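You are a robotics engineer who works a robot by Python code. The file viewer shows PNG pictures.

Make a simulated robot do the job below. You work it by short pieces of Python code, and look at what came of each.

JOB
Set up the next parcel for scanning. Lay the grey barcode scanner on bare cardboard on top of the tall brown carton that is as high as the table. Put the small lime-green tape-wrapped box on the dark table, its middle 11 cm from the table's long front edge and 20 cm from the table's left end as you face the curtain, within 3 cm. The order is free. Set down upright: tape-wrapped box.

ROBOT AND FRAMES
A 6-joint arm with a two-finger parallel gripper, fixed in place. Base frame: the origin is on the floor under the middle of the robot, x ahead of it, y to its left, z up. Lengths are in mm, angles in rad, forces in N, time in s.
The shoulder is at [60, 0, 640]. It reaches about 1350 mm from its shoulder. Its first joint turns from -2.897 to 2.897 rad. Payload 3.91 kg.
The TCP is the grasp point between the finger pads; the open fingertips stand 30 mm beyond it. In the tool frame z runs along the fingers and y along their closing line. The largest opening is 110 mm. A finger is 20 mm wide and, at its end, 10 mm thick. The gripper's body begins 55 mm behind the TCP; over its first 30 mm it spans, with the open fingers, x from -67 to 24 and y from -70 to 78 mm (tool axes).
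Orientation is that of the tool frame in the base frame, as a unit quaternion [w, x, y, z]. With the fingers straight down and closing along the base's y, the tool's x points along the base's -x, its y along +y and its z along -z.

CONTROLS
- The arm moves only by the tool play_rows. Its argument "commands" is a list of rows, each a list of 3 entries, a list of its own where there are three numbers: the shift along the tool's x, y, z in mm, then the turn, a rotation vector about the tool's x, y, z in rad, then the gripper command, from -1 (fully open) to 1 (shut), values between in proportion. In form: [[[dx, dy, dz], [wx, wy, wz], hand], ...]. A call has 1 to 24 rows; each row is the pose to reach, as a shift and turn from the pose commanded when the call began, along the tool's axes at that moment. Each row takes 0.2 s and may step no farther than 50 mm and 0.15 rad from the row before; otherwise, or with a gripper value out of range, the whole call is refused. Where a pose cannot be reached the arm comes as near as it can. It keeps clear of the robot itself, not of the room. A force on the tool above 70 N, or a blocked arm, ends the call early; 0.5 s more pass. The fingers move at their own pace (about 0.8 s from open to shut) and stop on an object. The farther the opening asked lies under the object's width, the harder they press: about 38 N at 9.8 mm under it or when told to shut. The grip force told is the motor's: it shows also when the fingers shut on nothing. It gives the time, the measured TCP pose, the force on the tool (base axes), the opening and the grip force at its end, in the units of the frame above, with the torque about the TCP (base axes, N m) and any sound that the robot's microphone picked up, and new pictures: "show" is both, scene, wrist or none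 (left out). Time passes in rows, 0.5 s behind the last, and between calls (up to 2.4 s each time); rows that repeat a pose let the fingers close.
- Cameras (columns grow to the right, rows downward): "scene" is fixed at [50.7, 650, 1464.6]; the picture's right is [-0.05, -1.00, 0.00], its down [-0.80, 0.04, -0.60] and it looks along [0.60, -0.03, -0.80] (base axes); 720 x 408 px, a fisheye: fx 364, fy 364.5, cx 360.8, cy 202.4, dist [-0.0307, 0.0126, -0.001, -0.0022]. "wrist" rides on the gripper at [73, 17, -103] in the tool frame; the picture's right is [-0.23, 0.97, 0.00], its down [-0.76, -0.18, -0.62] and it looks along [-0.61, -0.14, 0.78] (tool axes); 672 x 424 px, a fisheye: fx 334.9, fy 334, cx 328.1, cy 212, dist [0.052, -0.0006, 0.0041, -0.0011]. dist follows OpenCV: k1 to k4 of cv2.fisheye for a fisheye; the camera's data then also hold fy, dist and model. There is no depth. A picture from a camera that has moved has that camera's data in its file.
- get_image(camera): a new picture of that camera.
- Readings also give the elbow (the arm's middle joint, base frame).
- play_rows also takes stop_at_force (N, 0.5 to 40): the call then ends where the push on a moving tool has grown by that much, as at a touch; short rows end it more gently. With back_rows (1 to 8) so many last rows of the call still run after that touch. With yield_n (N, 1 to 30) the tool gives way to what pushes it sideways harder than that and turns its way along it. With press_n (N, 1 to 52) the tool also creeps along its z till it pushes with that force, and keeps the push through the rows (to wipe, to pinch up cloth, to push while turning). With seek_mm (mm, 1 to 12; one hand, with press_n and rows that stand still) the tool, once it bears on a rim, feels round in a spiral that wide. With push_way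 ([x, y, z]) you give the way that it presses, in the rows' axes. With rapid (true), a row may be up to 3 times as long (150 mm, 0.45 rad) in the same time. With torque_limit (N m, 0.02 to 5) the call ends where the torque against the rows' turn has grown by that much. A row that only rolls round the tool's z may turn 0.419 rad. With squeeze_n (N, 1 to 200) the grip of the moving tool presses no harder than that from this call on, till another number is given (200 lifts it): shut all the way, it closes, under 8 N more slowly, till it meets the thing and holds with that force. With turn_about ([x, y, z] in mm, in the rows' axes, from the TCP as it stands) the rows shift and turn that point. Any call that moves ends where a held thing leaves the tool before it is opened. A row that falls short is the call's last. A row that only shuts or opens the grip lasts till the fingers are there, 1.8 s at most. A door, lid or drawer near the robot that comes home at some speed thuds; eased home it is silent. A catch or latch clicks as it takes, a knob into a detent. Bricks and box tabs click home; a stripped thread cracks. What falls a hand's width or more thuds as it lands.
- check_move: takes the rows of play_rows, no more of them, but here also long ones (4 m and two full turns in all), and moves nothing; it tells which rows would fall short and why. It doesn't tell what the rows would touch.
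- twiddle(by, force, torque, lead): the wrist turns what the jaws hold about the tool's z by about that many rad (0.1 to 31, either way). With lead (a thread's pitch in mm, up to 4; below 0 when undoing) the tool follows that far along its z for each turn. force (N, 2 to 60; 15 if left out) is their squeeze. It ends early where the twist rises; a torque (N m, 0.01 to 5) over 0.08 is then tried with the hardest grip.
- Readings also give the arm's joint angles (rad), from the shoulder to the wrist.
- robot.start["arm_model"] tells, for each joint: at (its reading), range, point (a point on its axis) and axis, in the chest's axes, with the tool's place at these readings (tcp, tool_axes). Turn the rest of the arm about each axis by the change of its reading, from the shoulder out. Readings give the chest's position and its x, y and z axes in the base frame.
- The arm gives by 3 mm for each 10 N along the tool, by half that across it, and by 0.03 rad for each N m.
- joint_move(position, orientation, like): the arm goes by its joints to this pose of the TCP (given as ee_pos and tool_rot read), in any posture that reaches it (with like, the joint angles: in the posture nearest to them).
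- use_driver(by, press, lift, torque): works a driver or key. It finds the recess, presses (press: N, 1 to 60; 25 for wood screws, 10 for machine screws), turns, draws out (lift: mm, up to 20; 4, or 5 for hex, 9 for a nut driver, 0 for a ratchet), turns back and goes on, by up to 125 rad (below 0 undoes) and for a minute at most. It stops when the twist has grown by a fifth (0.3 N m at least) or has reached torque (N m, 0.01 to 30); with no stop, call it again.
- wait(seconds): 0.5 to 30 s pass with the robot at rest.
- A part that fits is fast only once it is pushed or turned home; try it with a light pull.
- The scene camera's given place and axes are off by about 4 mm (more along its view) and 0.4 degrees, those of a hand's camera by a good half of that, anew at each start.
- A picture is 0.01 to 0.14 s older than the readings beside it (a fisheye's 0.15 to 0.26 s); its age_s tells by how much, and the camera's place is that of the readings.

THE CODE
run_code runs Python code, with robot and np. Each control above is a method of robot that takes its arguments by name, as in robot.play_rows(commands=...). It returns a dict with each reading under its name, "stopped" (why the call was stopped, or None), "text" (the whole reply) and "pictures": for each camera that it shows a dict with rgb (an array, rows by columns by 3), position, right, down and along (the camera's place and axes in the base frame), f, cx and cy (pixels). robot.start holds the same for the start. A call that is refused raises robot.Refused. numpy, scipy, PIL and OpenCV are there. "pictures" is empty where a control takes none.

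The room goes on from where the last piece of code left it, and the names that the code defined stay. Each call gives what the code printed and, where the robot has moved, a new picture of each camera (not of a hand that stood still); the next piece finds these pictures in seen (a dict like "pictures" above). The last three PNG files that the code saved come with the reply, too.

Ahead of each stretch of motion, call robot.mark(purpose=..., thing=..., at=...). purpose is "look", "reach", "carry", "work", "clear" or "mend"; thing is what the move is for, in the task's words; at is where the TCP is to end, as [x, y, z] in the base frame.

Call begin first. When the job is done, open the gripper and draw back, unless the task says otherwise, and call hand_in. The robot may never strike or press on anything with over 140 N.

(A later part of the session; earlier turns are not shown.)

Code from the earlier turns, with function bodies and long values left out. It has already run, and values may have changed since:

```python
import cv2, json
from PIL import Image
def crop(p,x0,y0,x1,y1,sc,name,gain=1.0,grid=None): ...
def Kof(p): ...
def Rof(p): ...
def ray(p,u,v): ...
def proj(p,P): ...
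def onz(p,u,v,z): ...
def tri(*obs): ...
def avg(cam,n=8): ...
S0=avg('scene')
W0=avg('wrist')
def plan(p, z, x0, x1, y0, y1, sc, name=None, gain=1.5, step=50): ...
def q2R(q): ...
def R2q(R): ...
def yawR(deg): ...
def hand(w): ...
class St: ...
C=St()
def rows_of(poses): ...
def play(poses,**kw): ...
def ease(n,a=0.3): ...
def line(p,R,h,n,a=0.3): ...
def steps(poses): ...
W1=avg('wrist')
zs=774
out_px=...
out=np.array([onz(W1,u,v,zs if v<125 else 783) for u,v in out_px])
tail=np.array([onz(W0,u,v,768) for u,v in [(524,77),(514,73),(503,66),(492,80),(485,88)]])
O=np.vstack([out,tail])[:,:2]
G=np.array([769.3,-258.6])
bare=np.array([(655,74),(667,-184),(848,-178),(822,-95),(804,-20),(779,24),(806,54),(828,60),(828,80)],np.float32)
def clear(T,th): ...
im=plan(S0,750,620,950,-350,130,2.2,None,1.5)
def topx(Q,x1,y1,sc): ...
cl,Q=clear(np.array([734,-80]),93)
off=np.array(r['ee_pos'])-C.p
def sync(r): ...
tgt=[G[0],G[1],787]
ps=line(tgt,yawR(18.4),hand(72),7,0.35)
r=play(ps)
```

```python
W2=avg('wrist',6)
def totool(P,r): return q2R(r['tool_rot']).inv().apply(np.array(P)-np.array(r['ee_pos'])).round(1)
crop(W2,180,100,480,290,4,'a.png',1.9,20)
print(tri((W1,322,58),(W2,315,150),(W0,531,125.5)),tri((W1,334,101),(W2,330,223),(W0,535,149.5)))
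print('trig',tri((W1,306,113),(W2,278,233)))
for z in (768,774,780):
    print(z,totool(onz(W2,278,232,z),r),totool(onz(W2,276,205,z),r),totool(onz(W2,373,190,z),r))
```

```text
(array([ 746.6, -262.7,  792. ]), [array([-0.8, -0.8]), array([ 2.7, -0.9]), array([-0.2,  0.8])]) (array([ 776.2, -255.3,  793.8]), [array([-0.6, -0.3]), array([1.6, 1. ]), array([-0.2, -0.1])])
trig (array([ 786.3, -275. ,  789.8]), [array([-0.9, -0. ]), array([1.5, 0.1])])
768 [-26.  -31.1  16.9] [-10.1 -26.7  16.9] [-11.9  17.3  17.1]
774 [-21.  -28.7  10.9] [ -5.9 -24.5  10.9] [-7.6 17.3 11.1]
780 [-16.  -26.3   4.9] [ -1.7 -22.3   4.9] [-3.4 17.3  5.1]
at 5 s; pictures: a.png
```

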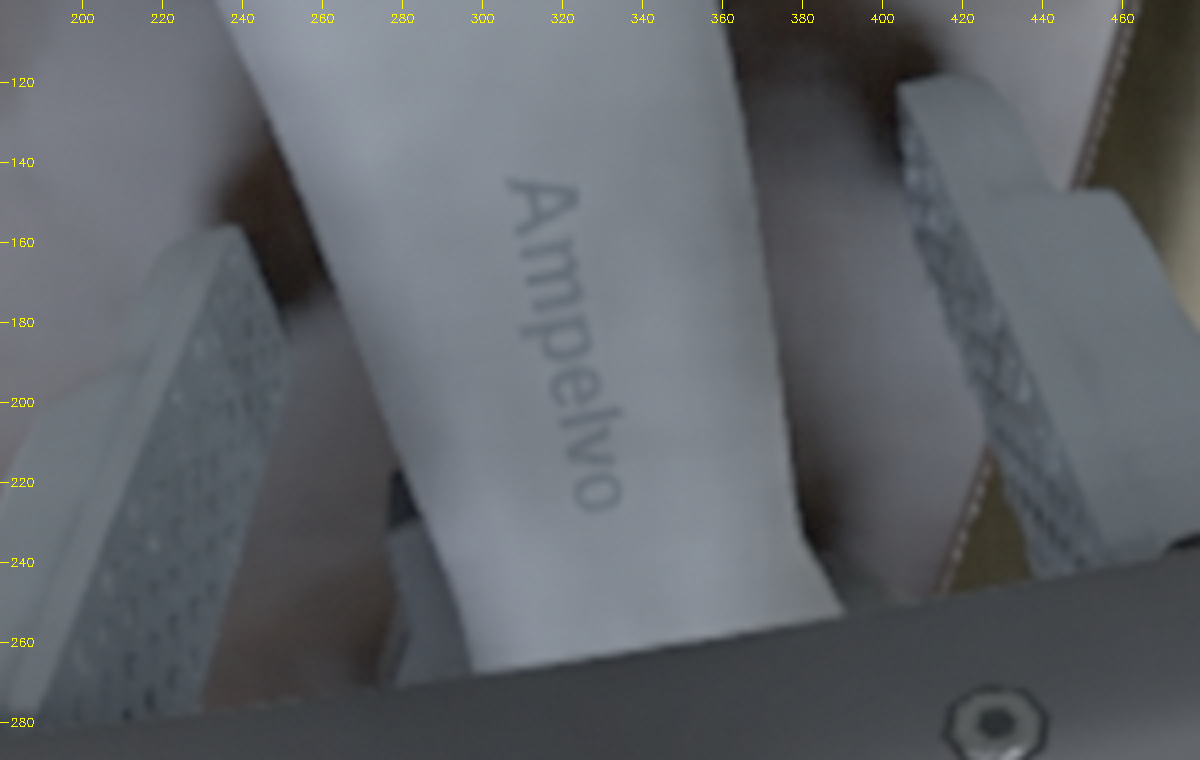

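```python
sync(r)
p1=C.p+C.R.apply([8,-2.5,0])
ps=[(C.p+(p1-C.p)*0.6,C.R,hand(67)),(p1,C.R,hand(60)),(p1,C.R,hand(52)),(p1,C.R,1.0),(p1,C.R,1.0)]
robot.mark(purpose='reach',thing='grey barcode scanner',at=[float(a) for a in p1])
r=play(ps)
```

```text
time_s: 7.3
ee_pos: [763.1, -260.9, 785.2]
tool_rot: [-0.002, -0.157, 0.988, -0.001]
contact_force: [-0.5, -0.3, 1.9]
mean force: [-0.21, 0.08, 0.51]
ft_torque: [-0.07, 0.02, 0.03]
grip_width: 40.2
gripper_force: 37.8
joint angles: [0.354, 0.325, 0.0, 1.689, -0.005, 1.126, -0.668]
elbow: [276.6, -78.5, 1189.0]
joints allow a turn about the tool's z of: [3.665, -2.269]
chest position: [62.8, -1.3, 639.0]
chest axes: [[1.0, 0.0, -0.0041], [0.0, 1.0, 0.0012], [0.0041, -0.0012, 1.0]]
at 7 s; pictures: scene, wrist
```

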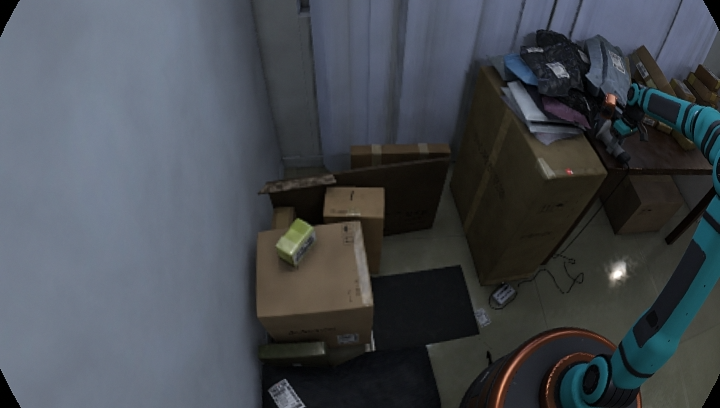

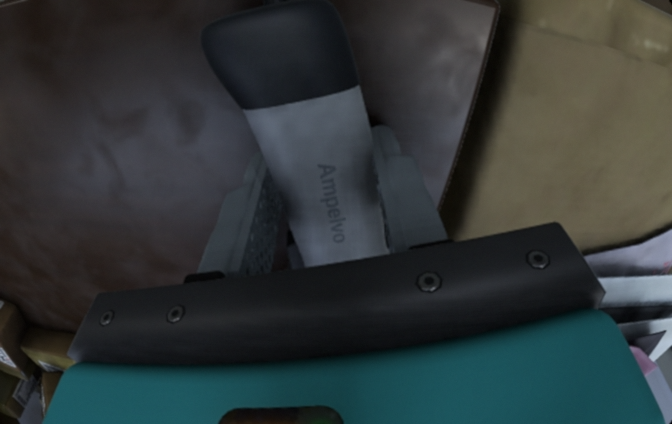

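```python
W3=seen['wrist']; rg=r
G=np.array(r['ee_pos'][:2]); yaw0=18.1
for th in (80,85,90,95):
    print(th,np.round(max(((clear(np.array([x,y]),th)[0],x,y) for x in range(690,800,1) for y in range(-120,-40,2))),1))
sync(r)
tgt=[748,-258,845]
ps=line(tgt,yawR(21),1,5,0.4)
# rise first, sideways later
ps=[(np.array([C.p[0]+(tgt[0]-C.p[0])*((p[2]-C.p[2])/(tgt[2]-C.p[2]))**2,p[1],p[2]]),R,1.0) for p,R,h in ps]
robot.mark(purpose='carry',thing='grey barcode scanner',at=[731,-85,786])
r=play(ps)
```

```text
80 [ 16.3 720.  -80. ]
85 [ 16.5 728.  -82. ]
90 [ 16.4 736.  -84. ]
95 [ 16.7 738.  -86. ]
time_s: 8.8
ee_pos: [749.1, -257.9, 845.5]
tool_rot: [0.0, -0.181, 0.984, 0.0]
contact_force: [0.8, -1.3, -1.9]
ft_torque: [-0.02, 0.08, -0.01]
grip_width: 40.2
gripper_force: 38.0
joint angles: [0.36, 0.269, 0.0, 1.653, -0.002, 1.216, -0.721]
elbow: [248.6, -69.9, 1200.6]
joints allow a turn about the tool's z of: [3.665, -2.269]
chest position: [62.8, -1.3, 639.0]
chest axes: [[1.0, 0.0, -0.0041], [0.0, 1.0, 0.0012], [0.0041, -0.0012, 1.0]]
at 9 s; pictures: scene, wrist
```

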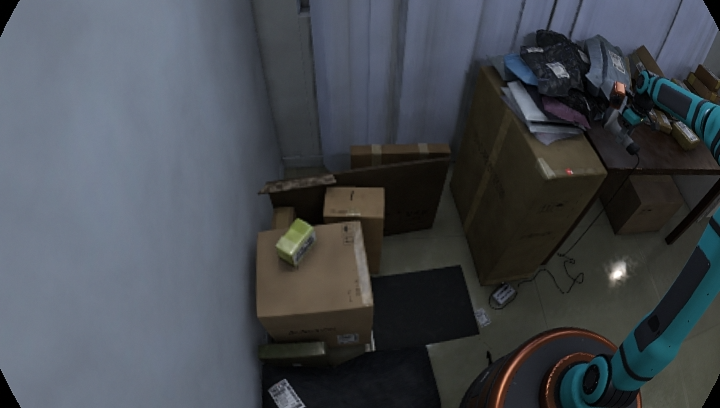

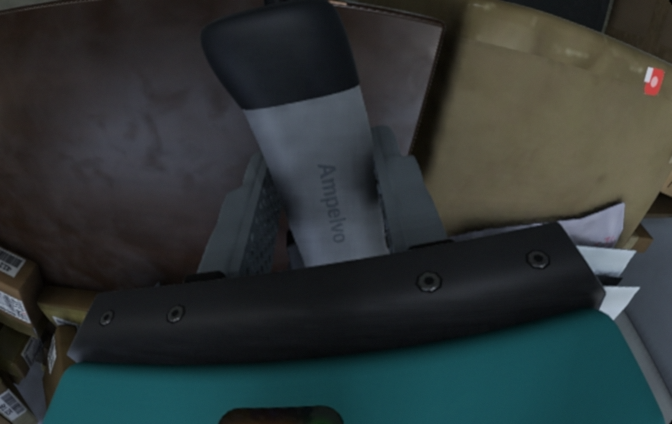

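```python
W4=avg('wrist',6)
crop(W4,400,0,672,330,3,'a.png',1.5,20)
plan(W4,750,620,900,-350,130,2.2,'b.png',1.5)
print('tip',tri((W1,617,108),(W4,624,203)))
print('corner',tri((W0,562.5,58),(W4,442,25)))
```

```text
tip (array([779.5,  26.8, 750. ]), [array([ 0.7, -0.6]), array([-0.8,  0.5])])
corner (array([ 684.4, -204.2,  756.8]), [array([-0.4,  0.6]), array([ 1.1, -0.9])])
at 9 s; pictures: a.png, b.png
```

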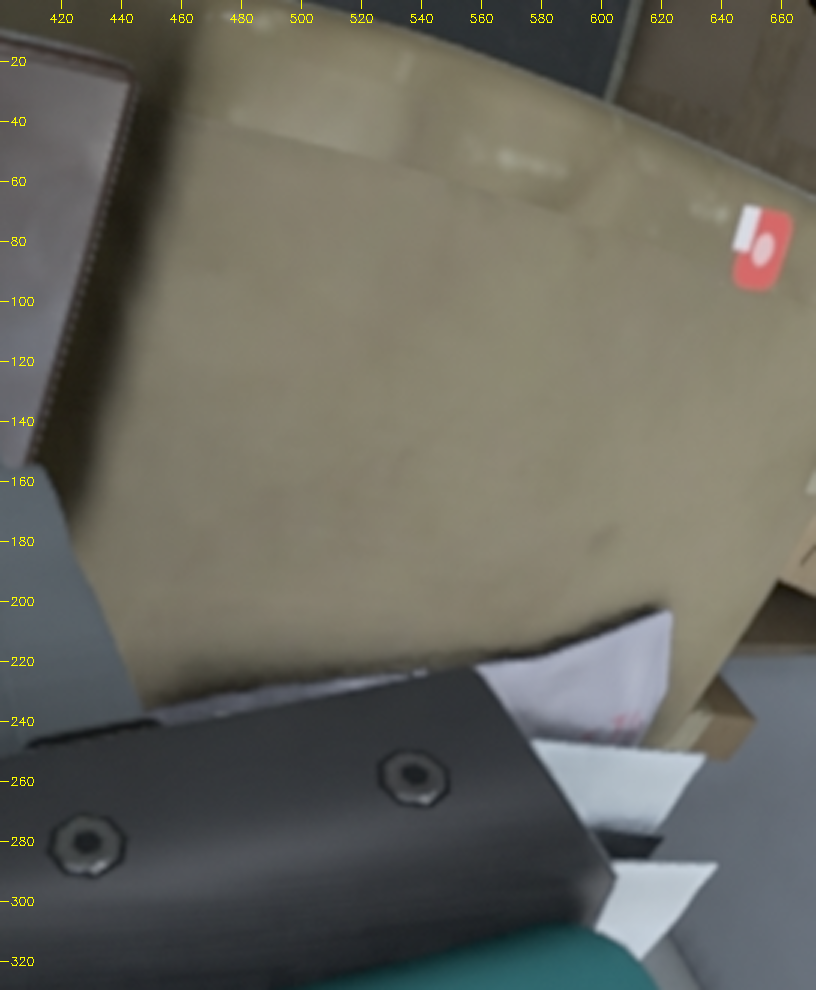

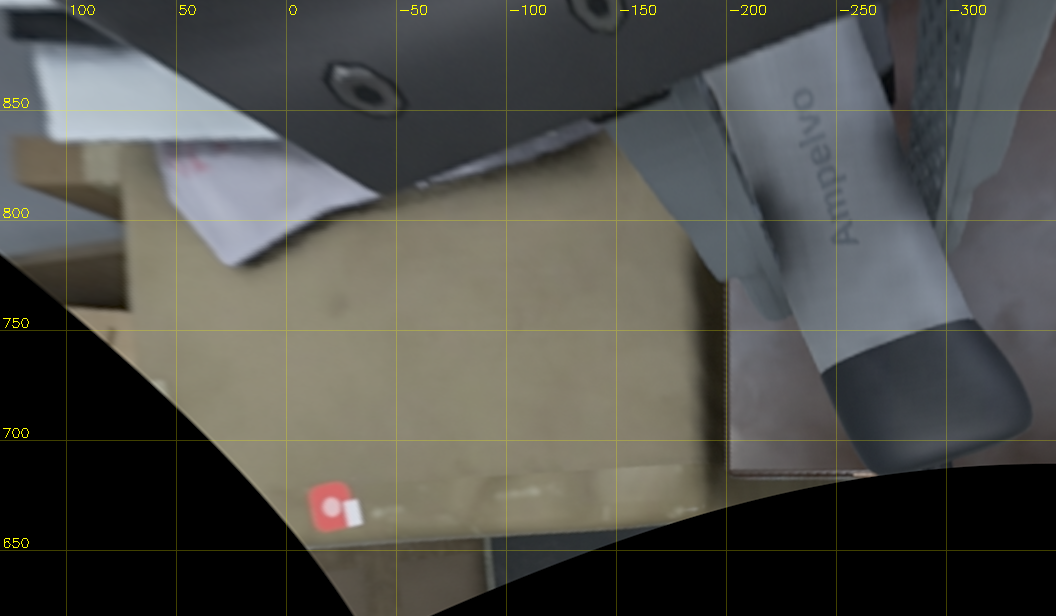

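```python
def bez(ctrl,n,a=0.3):
    ctrl=np.array(ctrl,float); t=np.linspace(0,1,1001); from math import comb
    k=len(ctrl)-1; B=sum(comb(k,i)*((1-t)**(k-i)*t**i)[:,None]*ctrl[i] for i in range(k+1))
    L=np.r_[0,np.cumsum(np.linalg.norm(np.diff(B,axis=0),axis=1))]; u=ease(n,a)
    return np.stack([np.interp(u*L[-1],L,B[:,j]) for j in range(3)],1),u
sync(r)
T=np.array([730,-86.]); yawT=106
print(clear(T,yawT-yaw0)[0])
P,u=bez([C.p,[700,-225,865],[712,-90,875],[T[0],T[1],803]],16,0.25)
uy=np.r_[ease(14,0.2),1,1]
ps=[(p,yawR(21+(yawT-21)*a),1.0) for p,a in zip(P,uy)]
print(steps(ps))
for (p,_,_),a in zip(ps,uy):
    Q=clear(p[:2],21+(yawT-21)*a-yaw0)[1]; print(p.round(),round(21+(yawT-21)*a),Q[Q[:,0].argmax()].round())
print(robot.check_move(commands=rows_of(ps))['text'])
```

```text
13.844520661771648
(np.float64(16.007942630602827), 0.12299235864405514)
[ 746. -256.  847.] 23 [ 892. -258.]
[ 740. -250.  849.] 28 [ 885. -239.]
[ 732. -239.  853.] 35 [ 875. -211.]
[ 726. -226.  856.] 42 [ 864. -180.]
[ 721. -210.  858.] 49 [ 852. -148.]
[ 717. -195.  859.] 56 [ 841. -117.]
[ 715. -179.  860.] 64 [828. -86.]
[ 714. -163.  859.] 71 [815. -57.]
[ 714. -147.  857.] 78 [802. -41.]
[ 715. -132.  853.] 85 [789. -15.]
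[ 717. -117.  847.] 92 [776.   8.]
[ 720. -104.  838.] 99 [763.  27.]
[723. -94. 827.] 104 [ 767. -155.]
[727. -88. 815.] 106 [ 772. -148.]
[729. -86. 807.] 106 [ 775. -146.]
[730. -86. 803.] 106 [ 775. -146.]
every row is in reach
at 9 s; pictures: scene, wrist
```

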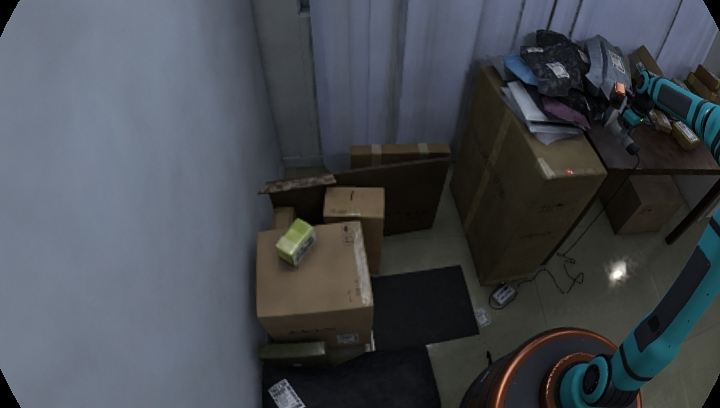

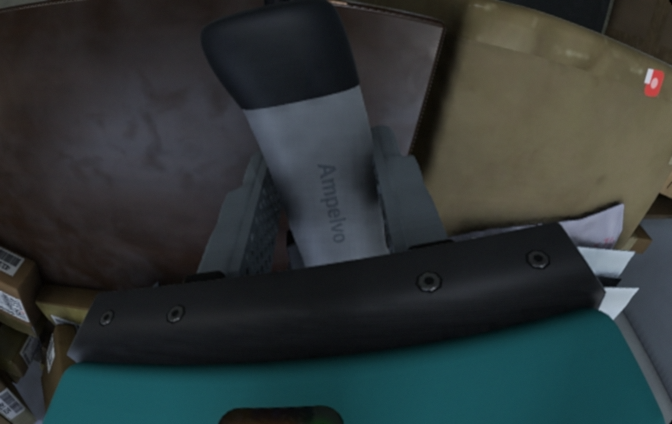

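```python
robot.mark(purpose='carry',thing='grey barcode scanner',at=[730,-86,785])
r=play(ps)
S5=avg('scene',6); W5=avg('wrist',4)
crop(S5,500,70,660,220,7,'a.png',1.6,10)
plan(W5,750,620,900,-350,130,2.2,'b.png',1.5)
```

```text
time_s: 12.9
ee_pos: [727.4, -85.2, 803.2]
tool_rot: [-0.002, 0.8, -0.6, 0.001]
contact_force: [-0.3, -0.1, -1.5]
ft_torque: [-0.07, 0.02, -0.01]
grip_width: 40.2
gripper_force: 38.2
joint angles: [0.127, 0.192, 0.0, 1.841, 0.002, 1.1, -1.983]
elbow: [216.0, -20.1, 1211.4]
joints allow a turn about the tool's z of: [4.887, -0.873]
chest position: [62.7, -0.7, 639.0]
chest axes: [[1.0, 0.0, -0.004], [0.0, 1.0, 0.0004], [0.004, -0.0004, 1.0]]
at 13 s; pictures: scene, wrist, a.png, b.png
```

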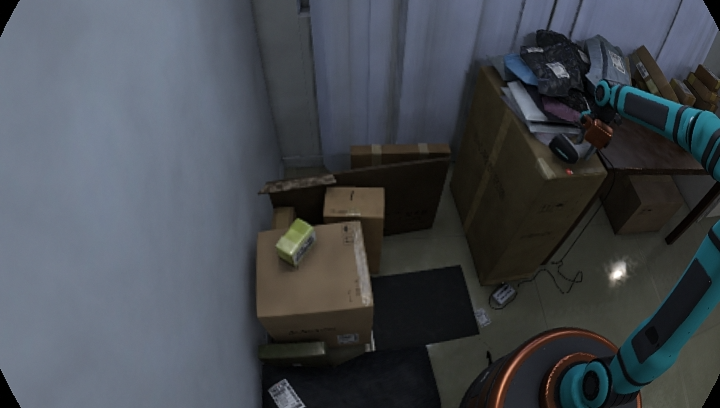

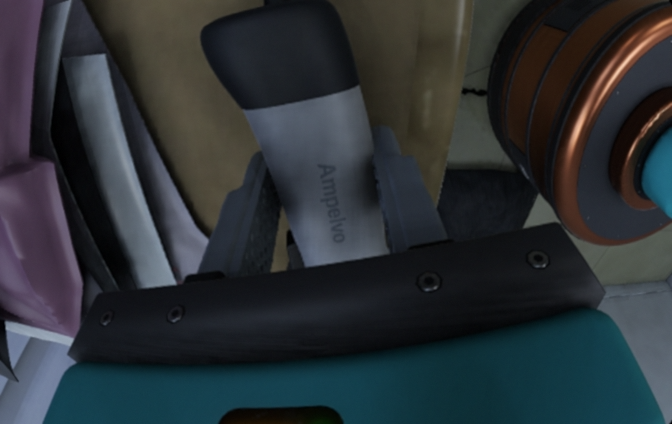

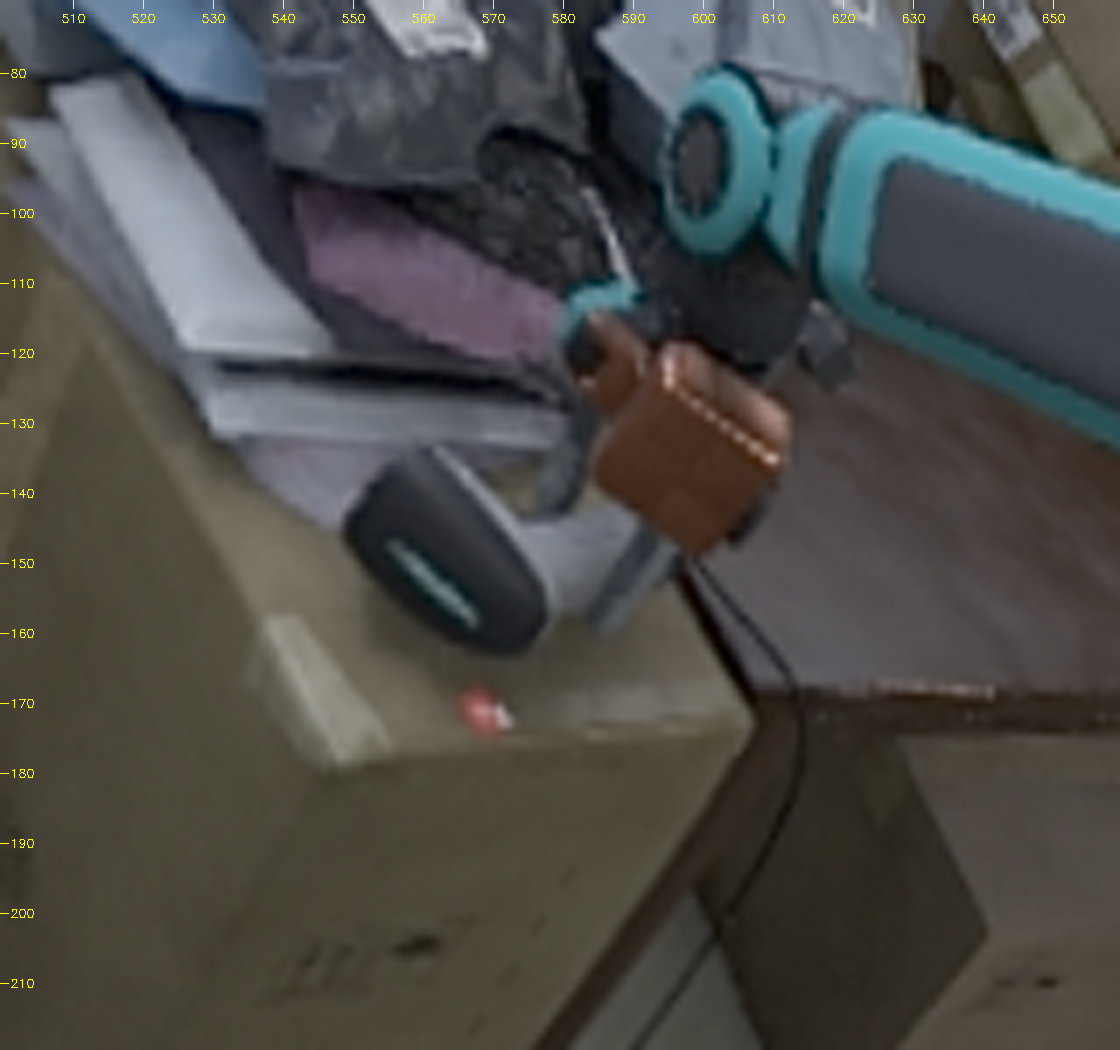

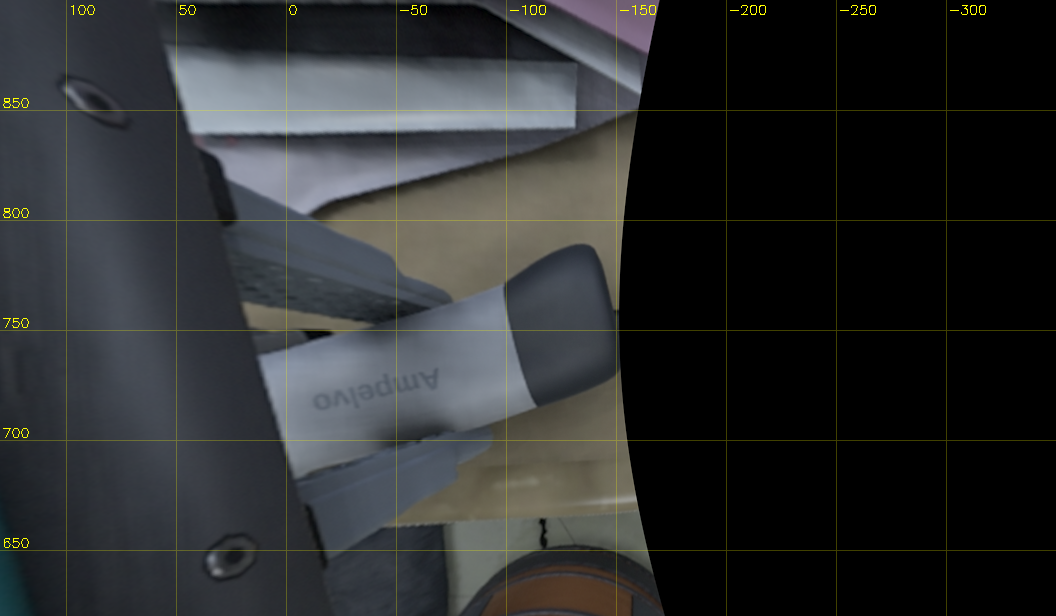

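```python
sync(r)
p0=C.p.copy()
ps=[(np.array([p0[0]+min(1,(i+1)/2)*3,p0[1]-min(1,(i+1)/2)*1,z]),C.R,1.0) for i,z in enumerate([799,794.5,790.5,787.5,785,783,781,779,777,775,773])]
robot.mark(purpose='carry',thing='grey barcode scanner',at=[730,-86,783])
r=play(ps,stop_at_force=3)
```

```text
time_s: 14.9
ee_pos: [731.8, -88.3, 784.4]
tool_rot: [-0.002, 0.8, -0.6, 0.001]
contact_force: [-0.3, -0.5, -1.9]
ft_torque: [-0.1, -0.01, -0.01]
grip_width: 40.2
gripper_force: 37.6
joint angles: [0.129, 0.208, 0.0, 1.854, 0.002, 1.072, -1.986]
elbow: [227.7, -22.3, 1212.2]
joints allow a turn about the tool's z of: [4.887, -0.873]
chest position: [62.7, -0.7, 639.0]
chest axes: [[1.0, 0.0, -0.004], [0.0, 1.0, 0.0004], [0.004, -0.0004, 1.0]]
stopped in row 7: the force on the tool changed by as much as was asked; the commanded pose now lies on the row's line, as far along as the tool got
at 15 s; pictures: scene, wrist
```

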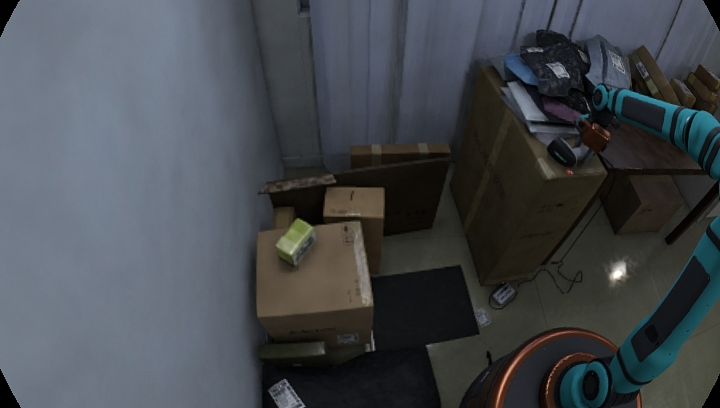

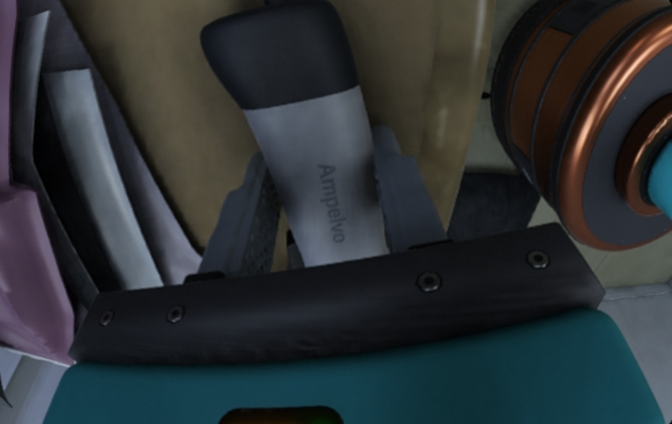

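```python
print('wall foot',onz(S0,283,166,0).round(), onz(S0,266,340,0).round())
for z in (300,400,500,600,700):
    print(z,[onz(S0,u,v,z).round()[:2] for u,v in [(257.5,232),(360,221),(372,305),(257,316)]],'box',onz(S0,296,246,z+30).round())
for z in (0,100,200,300): print(z,onz(S0,369,343,z).round())
crop(S0,230,130,500,408,4,'a.png',1.8,20)
```

```text
wall foot [1438. 1015.    0.] [ 462. 1026.    0.]
300 [array([ 810., 1015.]), array([844., 613.]), array([496., 589.]), array([464., 986.])] box [724. 852. 330.]
400 [array([745., 984.]), array([776., 616.]), array([458., 595.]), array([429., 957.])] box [665. 834. 430.]
500 [array([679., 952.]), array([708., 619.]), array([420., 600.]), array([393., 928.])] box [606. 817. 530.]
600 [array([614., 921.]), array([640., 622.]), array([381., 605.]), array([358., 899.])] box [546. 799. 630.]
700 [array([549., 890.]), array([572., 626.]), array([343., 610.]), array([322., 870.])] box [487. 781. 730.]
0 [441. 597.   0.]
100 [415. 600. 100.]
200 [388. 604. 200.]
300 [361. 608. 300.]
at 15 s; pictures: a.png
```

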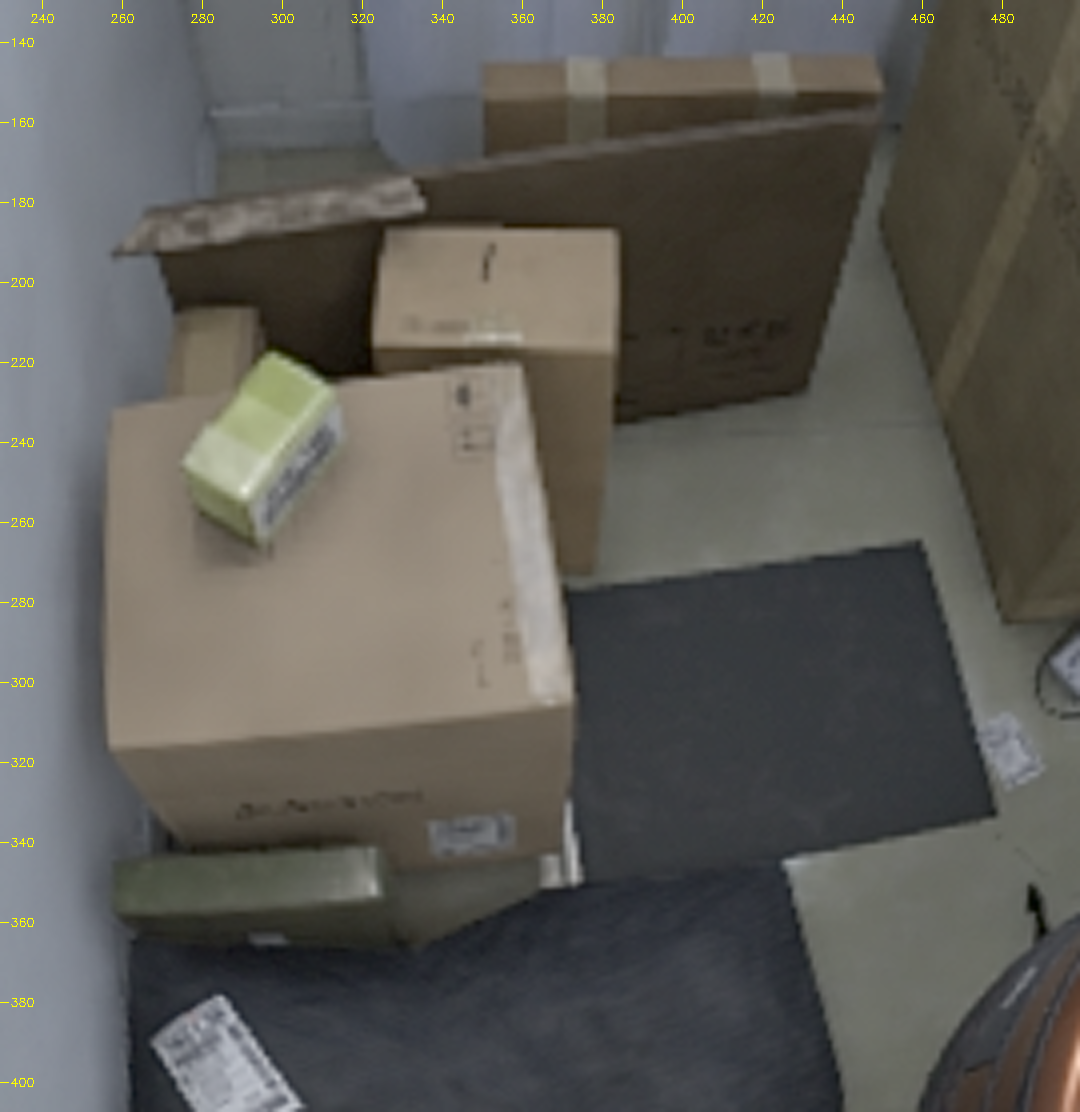

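```python
for z in (480,560):
    c=np.array([onz(S0,u,v,z) for u,v in [(297.5,217.5),(312,227),(291,253.5),(275.5,245)]]); d=(c[2]+c[3]-c[0]-c[1])/2
    print(c.round(),np.degrees(np.arctan2(d[1],d[0])),np.linalg.norm(d),np.linalg.norm(c[0]-c[1]))
sync(r); p0=C.p.copy()
ps=[(p0,C.R,hand(50)),(p0,C.R,hand(66)),(p0,C.R,hand(70))]+[(p0+[0,0,dz],C.R,hand(w)) for dz,w in [(8,70),(30,70),(60,72),(88,80),(104,85)]]
robot.mark(purpose='clear',thing='grey barcode scanner',at=[float(a) for a in ps[-1][0]])
r=play(ps,show='wrist'); W6=r['pictures']['wrist']
Image.fromarray(W6['rgb']).save('a.png')
plan(W6,770,620,900,-250,130,2.2,'b.png',1.5)
```

```text
[[745. 826. 480.]
 [705. 776. 480.]
 [608. 840. 480.]
 [641. 893. 480.]] 146.84400677882536 120.09213939537224 63.97702519517593
[[689. 812. 560.]
 [652. 766. 560.]
 [563. 825. 560.]
 [593. 873. 560.]] 146.84400677882536 110.33450060639213 58.778810675966035
time_s: 17.4
ee_pos: [730.6, -87.9, 888.0]
tool_rot: [-0.002, 0.8, -0.6, -0.001]
contact_force: [-0.1, 0.8, 0.5]
ft_torque: [0.01, -0.01, 0.0]
grip_width: 85.6
gripper_force: 0.0
joint angles: [0.131, 0.155, 0.0, 1.724, 0.003, 1.258, -1.988]
elbow: [195.2, -15.7, 1218.2]
joints allow a turn about the tool's z of: [4.887, -0.873]
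chest position: [62.5, -0.7, 639.1]
chest axes: [[1.0, 0.0, -0.0036], [0.0, 1.0, 0.0004], [0.0036, -0.0004, 1.0]]
at 17 s; pictures: scene, wrist, a.png, b.png
```

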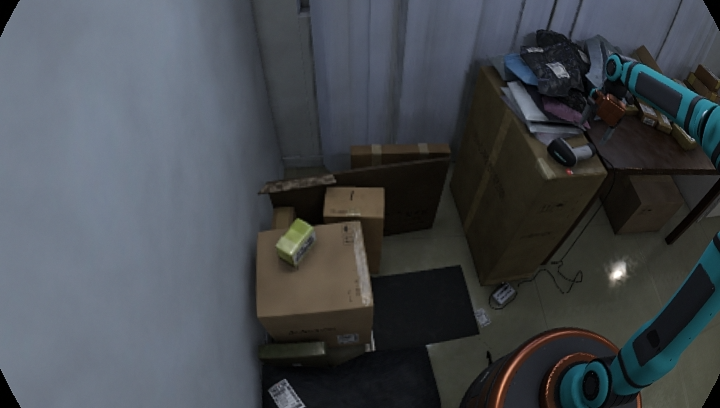

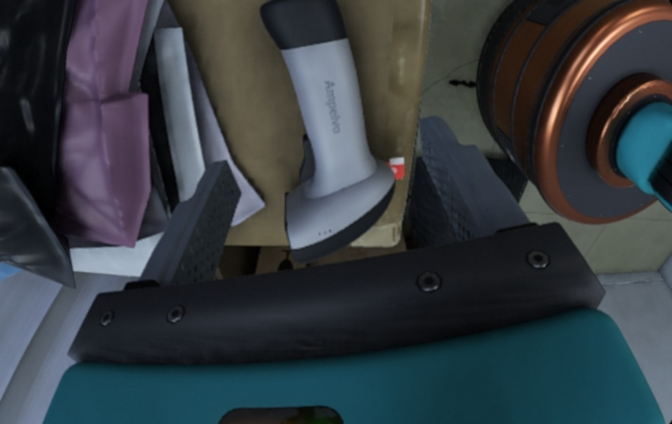

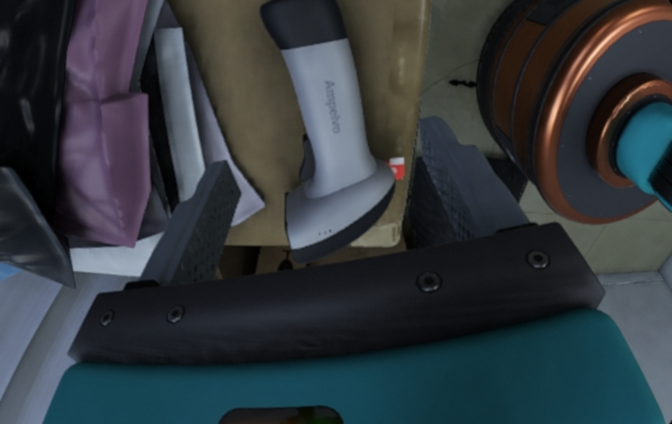

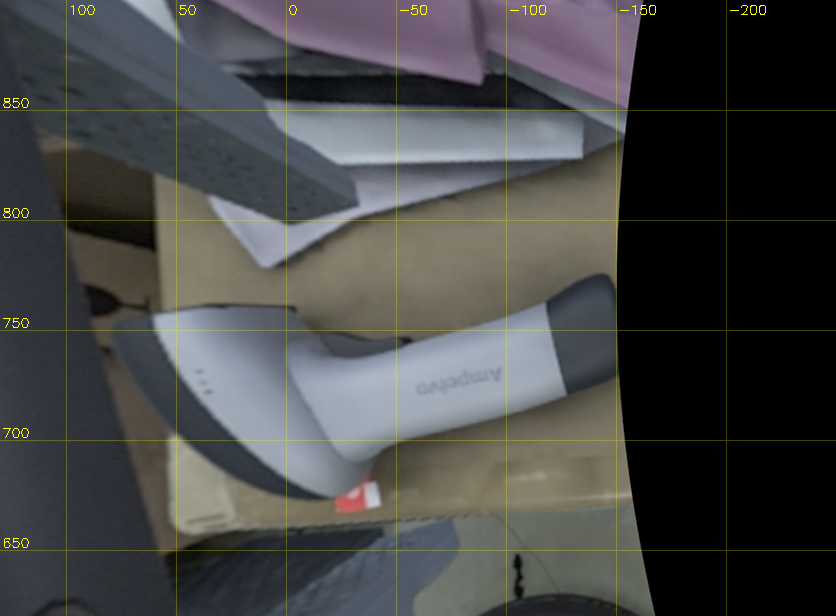

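```python
sync(r)
tgt=[660,785,785]
P,u=bez([C.p,[760,200,905],[760,560,880],tgt],23,0.2)
ps=[(p,yawR(106+(147-106)*a),hand(85+(110-85)*min(1,a*2))) for p,a in zip(P,u)]
print(steps(ps)); ck=robot.check_move(commands=rows_of(ps))['text']; print(ck)
if 'every row' in ck:
    robot.mark(purpose='reach',thing='lime-green tape-wrapped box',at=tgt)
    r=play(ps)
```

```text
(np.float64(45.22386478057989), 0.036111311438203196)
every row is in reach
time_s: 23.2
ee_pos: [659.5, 784.0, 782.2]
tool_rot: [0.003, 0.959, -0.284, 0.0]
contact_force: [-0.6, -0.8, -0.5]
ft_torque: [0.0, -0.01, 0.0]
grip_width: 110.0
gripper_force: 0.1
joint angles: [-0.92, 0.745, 0.0, 1.002, -0.002, 1.395, -1.646]
elbow: [323.3, 346.4, 1045.8]
joints allow a turn about the tool's z of: [4.538, -1.222]
chest position: [62.6, 3.0, 639.0]
chest axes: [[1.0, 0.0, -0.0042], [0.0, 1.0, -0.0042], [0.0042, 0.0042, 1.0]]
at 23 s; pictures: scene, wrist
```

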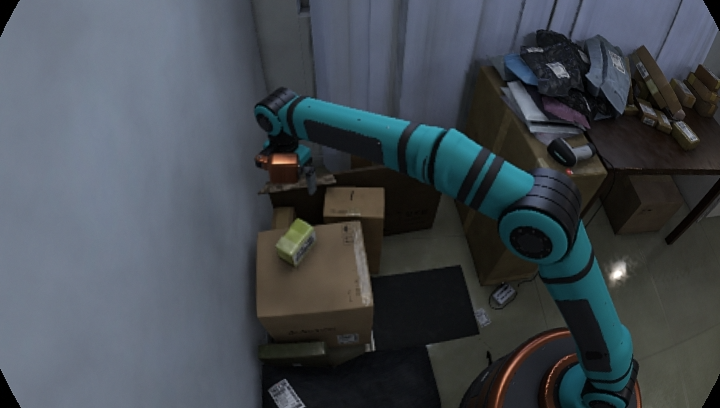

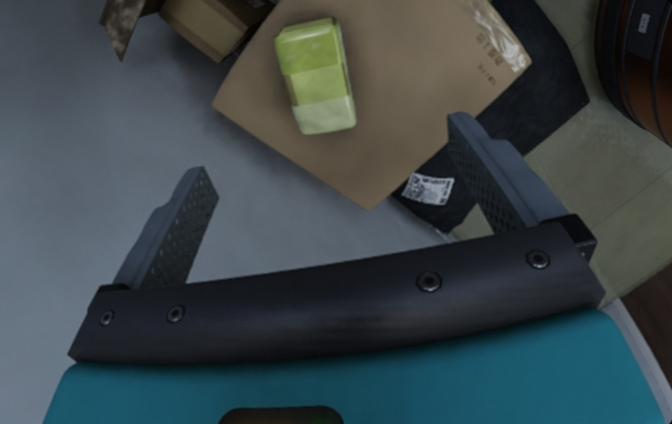

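```python
W7=avg('wrist',6); S7=avg('scene',6)
crop(W7,255,0,385,150,7,'a.png',1.2,10)
crop(S7,520,110,640,210,8,'b.png',1.6,10)
print(tri((S0,257.5,232),(W7,212,105)))
print(tri((S0,257,316),(W7,368,210)))
print(tri((S0,372,305),(W7,533,63)))
```

```text
(array([720.9, 967.7, 431.3]), [array([1.6, 0.8]), array([-3.3,  2.6])])
(array([414.8, 941.4, 434.8]), [array([1.6, 0.5]), array([-2.3,  1.9])])
(array([442.8, 591.3, 444.6]), [array([ 1.8, -0.7]), array([-2.6,  2.9])])
at 23 s; pictures: a.png, b.png
```

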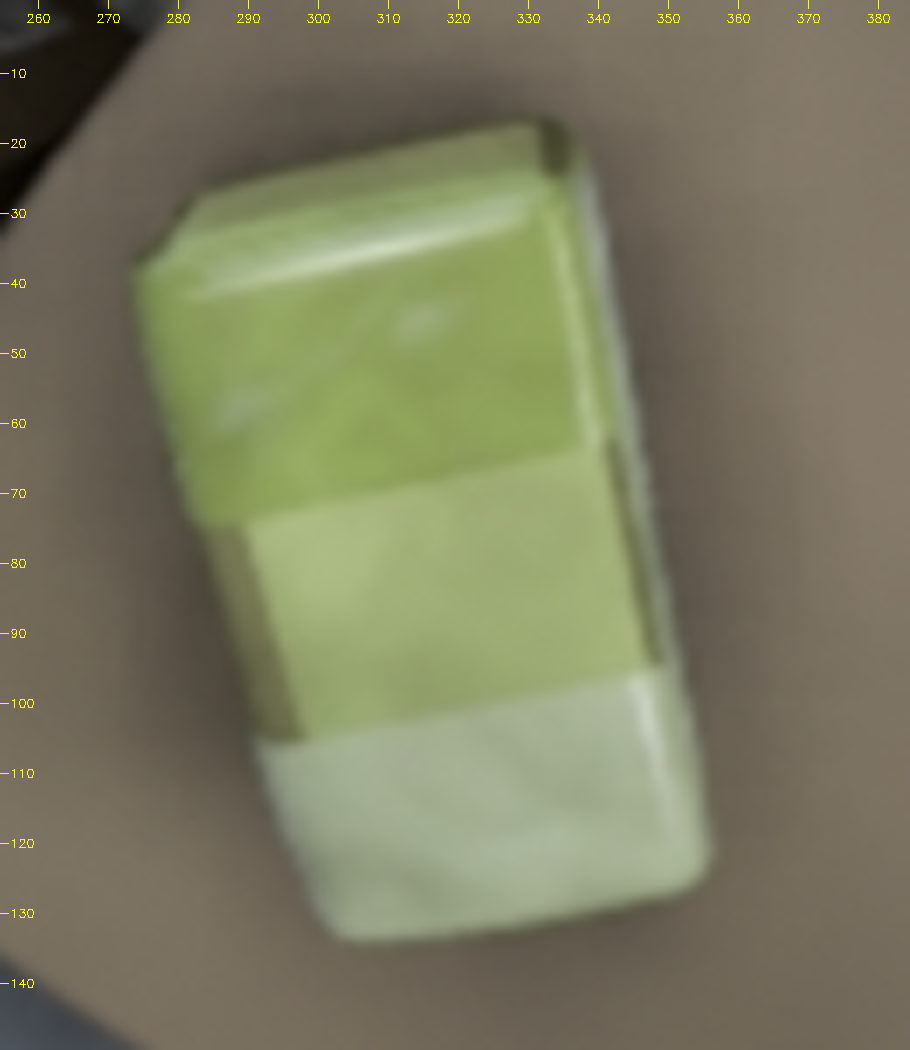

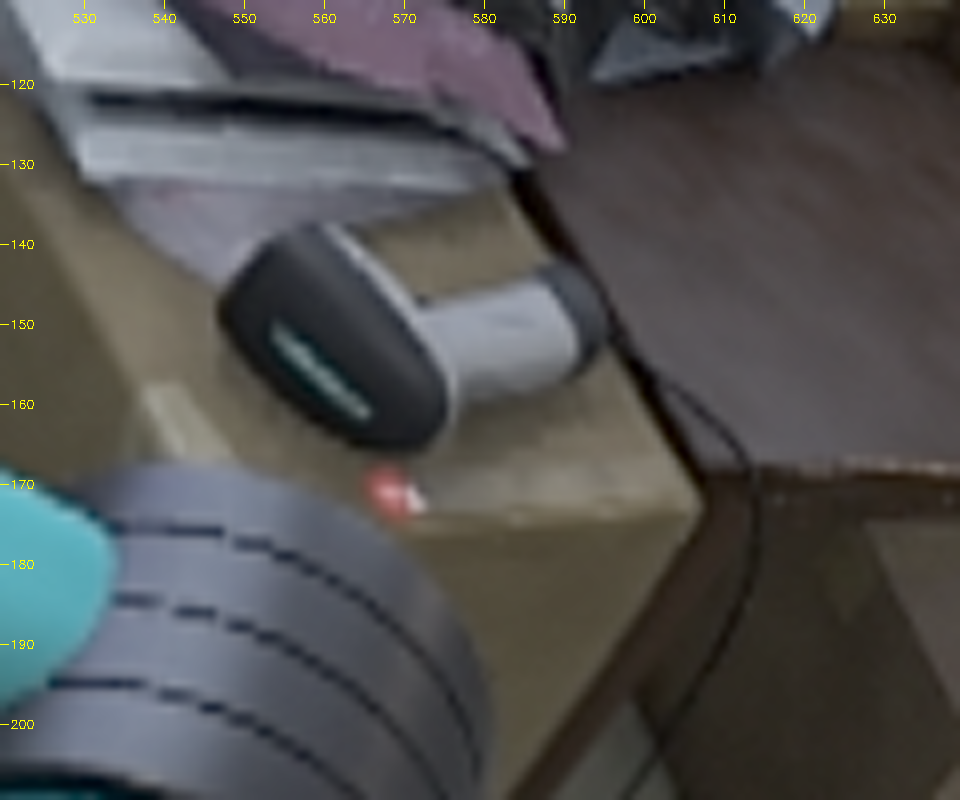

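```python
sc_=[(297.5,217.5),(312,227),(291,253.5),(275.5,245)]; wc=[(273.5,39),(336,27),(356,125),(302,135)]
X=[]
for a,b in zip(sc_,wc):
    t=tri((S0,*a),(W7,*b)); print(t); X.append(t[0])
X=np.array(X); zt=X[:,2].mean()
c=np.array([onz(W7,*b,zt) for b in wc]); d=(c[2]+c[3]-c[0]-c[1])/2
print(c.round(),c.mean(0),np.degrees(np.arctan2(d[1],d[0])),np.linalg.norm(d),np.linalg.norm(c[0]-c[1]),np.linalg.norm(c[2]-c[3]))
print(tri((S0,316,241),(W7,338,17)))
```

```text
(array([711.3, 812.9, 526.8]), [array([1.4, 0.2]), array([-3. ,  3.1])])
(array([672.3, 762.5, 529.7]), [array([ 2.2, -0.1]), array([-4.4,  5.2])])
(array([579.1, 824.6, 529.7]), [array([2. , 0.3]), array([-3.8,  3.6])])
(array([613.9, 877.9, 522.7]), [array([1.3, 0.4]), array([-2.7,  2.3])])
[[711. 808. 527.]
 [673. 756. 527.]
 [578. 819. 527.]
 [615. 872. 527.]] [644.21068852 813.69041247 527.225     ] 146.38823819988062 114.37788405549483 65.07364279868803 63.947835147256036
(array([670.6, 757.9, 449.2]), [array([ 2.2, -0.2]), array([-3.7,  4.6])])
at 23 s; pictures: none, as the robot has not moved
```

```python
sync(r)
tgt=[644.5,815,497]
P,u=bez([C.p,[646,812,700],[644.5,815,640],tgt],11,0.35)
ps=[(p,yawR(146.5),hand(110-12*a)) for p,a in zip(P,u)]
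print(steps(ps)); ck=robot.check_move(commands=rows_of(ps))['text']; print(ck)
if 'every row' in ck:
    robot.mark(purpose='reach',thing='lime-green tape-wrapped box',at=tgt)
    r=play(ps)
```

```text
(np.float64(34.69042756682519), 0.010698573864075654)
every row is in reach
time_s: 25.9
ee_pos: [646.0, 816.5, 497.8]
tool_rot: [0.0, 0.957, -0.289, 0.0]
contact_force: [0.7, -0.8, -0.6]
ft_torque: [0.04, 0.04, -0.03]
grip_width: 99.0
gripper_force: 0.1
joint angles: [-0.949, 0.942, 0.0, 1.168, -0.003, 1.025, -1.604]
elbow: [355.5, 413.5, 951.4]
joints allow a turn about the tool's z of: [4.538, -1.396]
chest position: [62.7, 3.3, 639.0]
chest axes: [[1.0, 0.0, -0.0043], [0.0, 1.0, -0.0047], [0.0043, 0.0047, 1.0]]
at 26 s; pictures: scene, wrist
```

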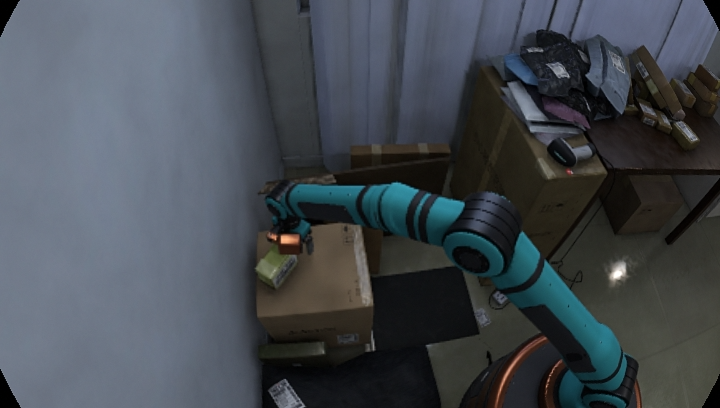

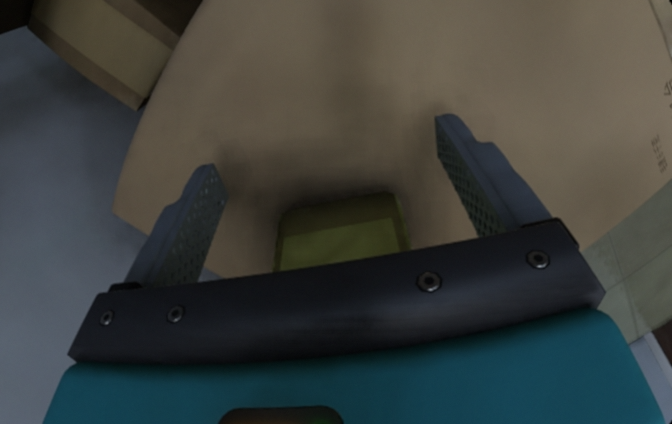

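```python
W8=avg('wrist',6); S8=avg('scene',8)
crop(S8,235,190,345,310,9,'a.png',1.4,10)
crop(W8,180,100,500,300,3,'b.png',1.8,20)
crop(S7,235,190,345,310,9,'c.png',1.4,10)
print(r['text'])
```

```text
time_s: 25.9
ee_pos: [646.0, 816.5, 497.8]
tool_rot: [0.0, 0.957, -0.289, 0.0]
contact_force: [0.7, -0.8, -0.6]
ft_torque: [0.04, 0.04, -0.03]
grip_width: 99.0
gripper_force: 0.1
joint angles: [-0.949, 0.942, 0.0, 1.168, -0.003, 1.025, -1.604]
elbow: [355.5, 413.5, 951.4]
joints allow a turn about the tool's z of: [4.538, -1.396]
chest position: [62.7, 3.3, 639.0]
chest axes: [[1.0, 0.0, -0.0043], [0.0, 1.0, -0.0047], [0.0043, 0.0047, 1.0]]
at 26 s; pictures: a.png, b.png, c.png
```

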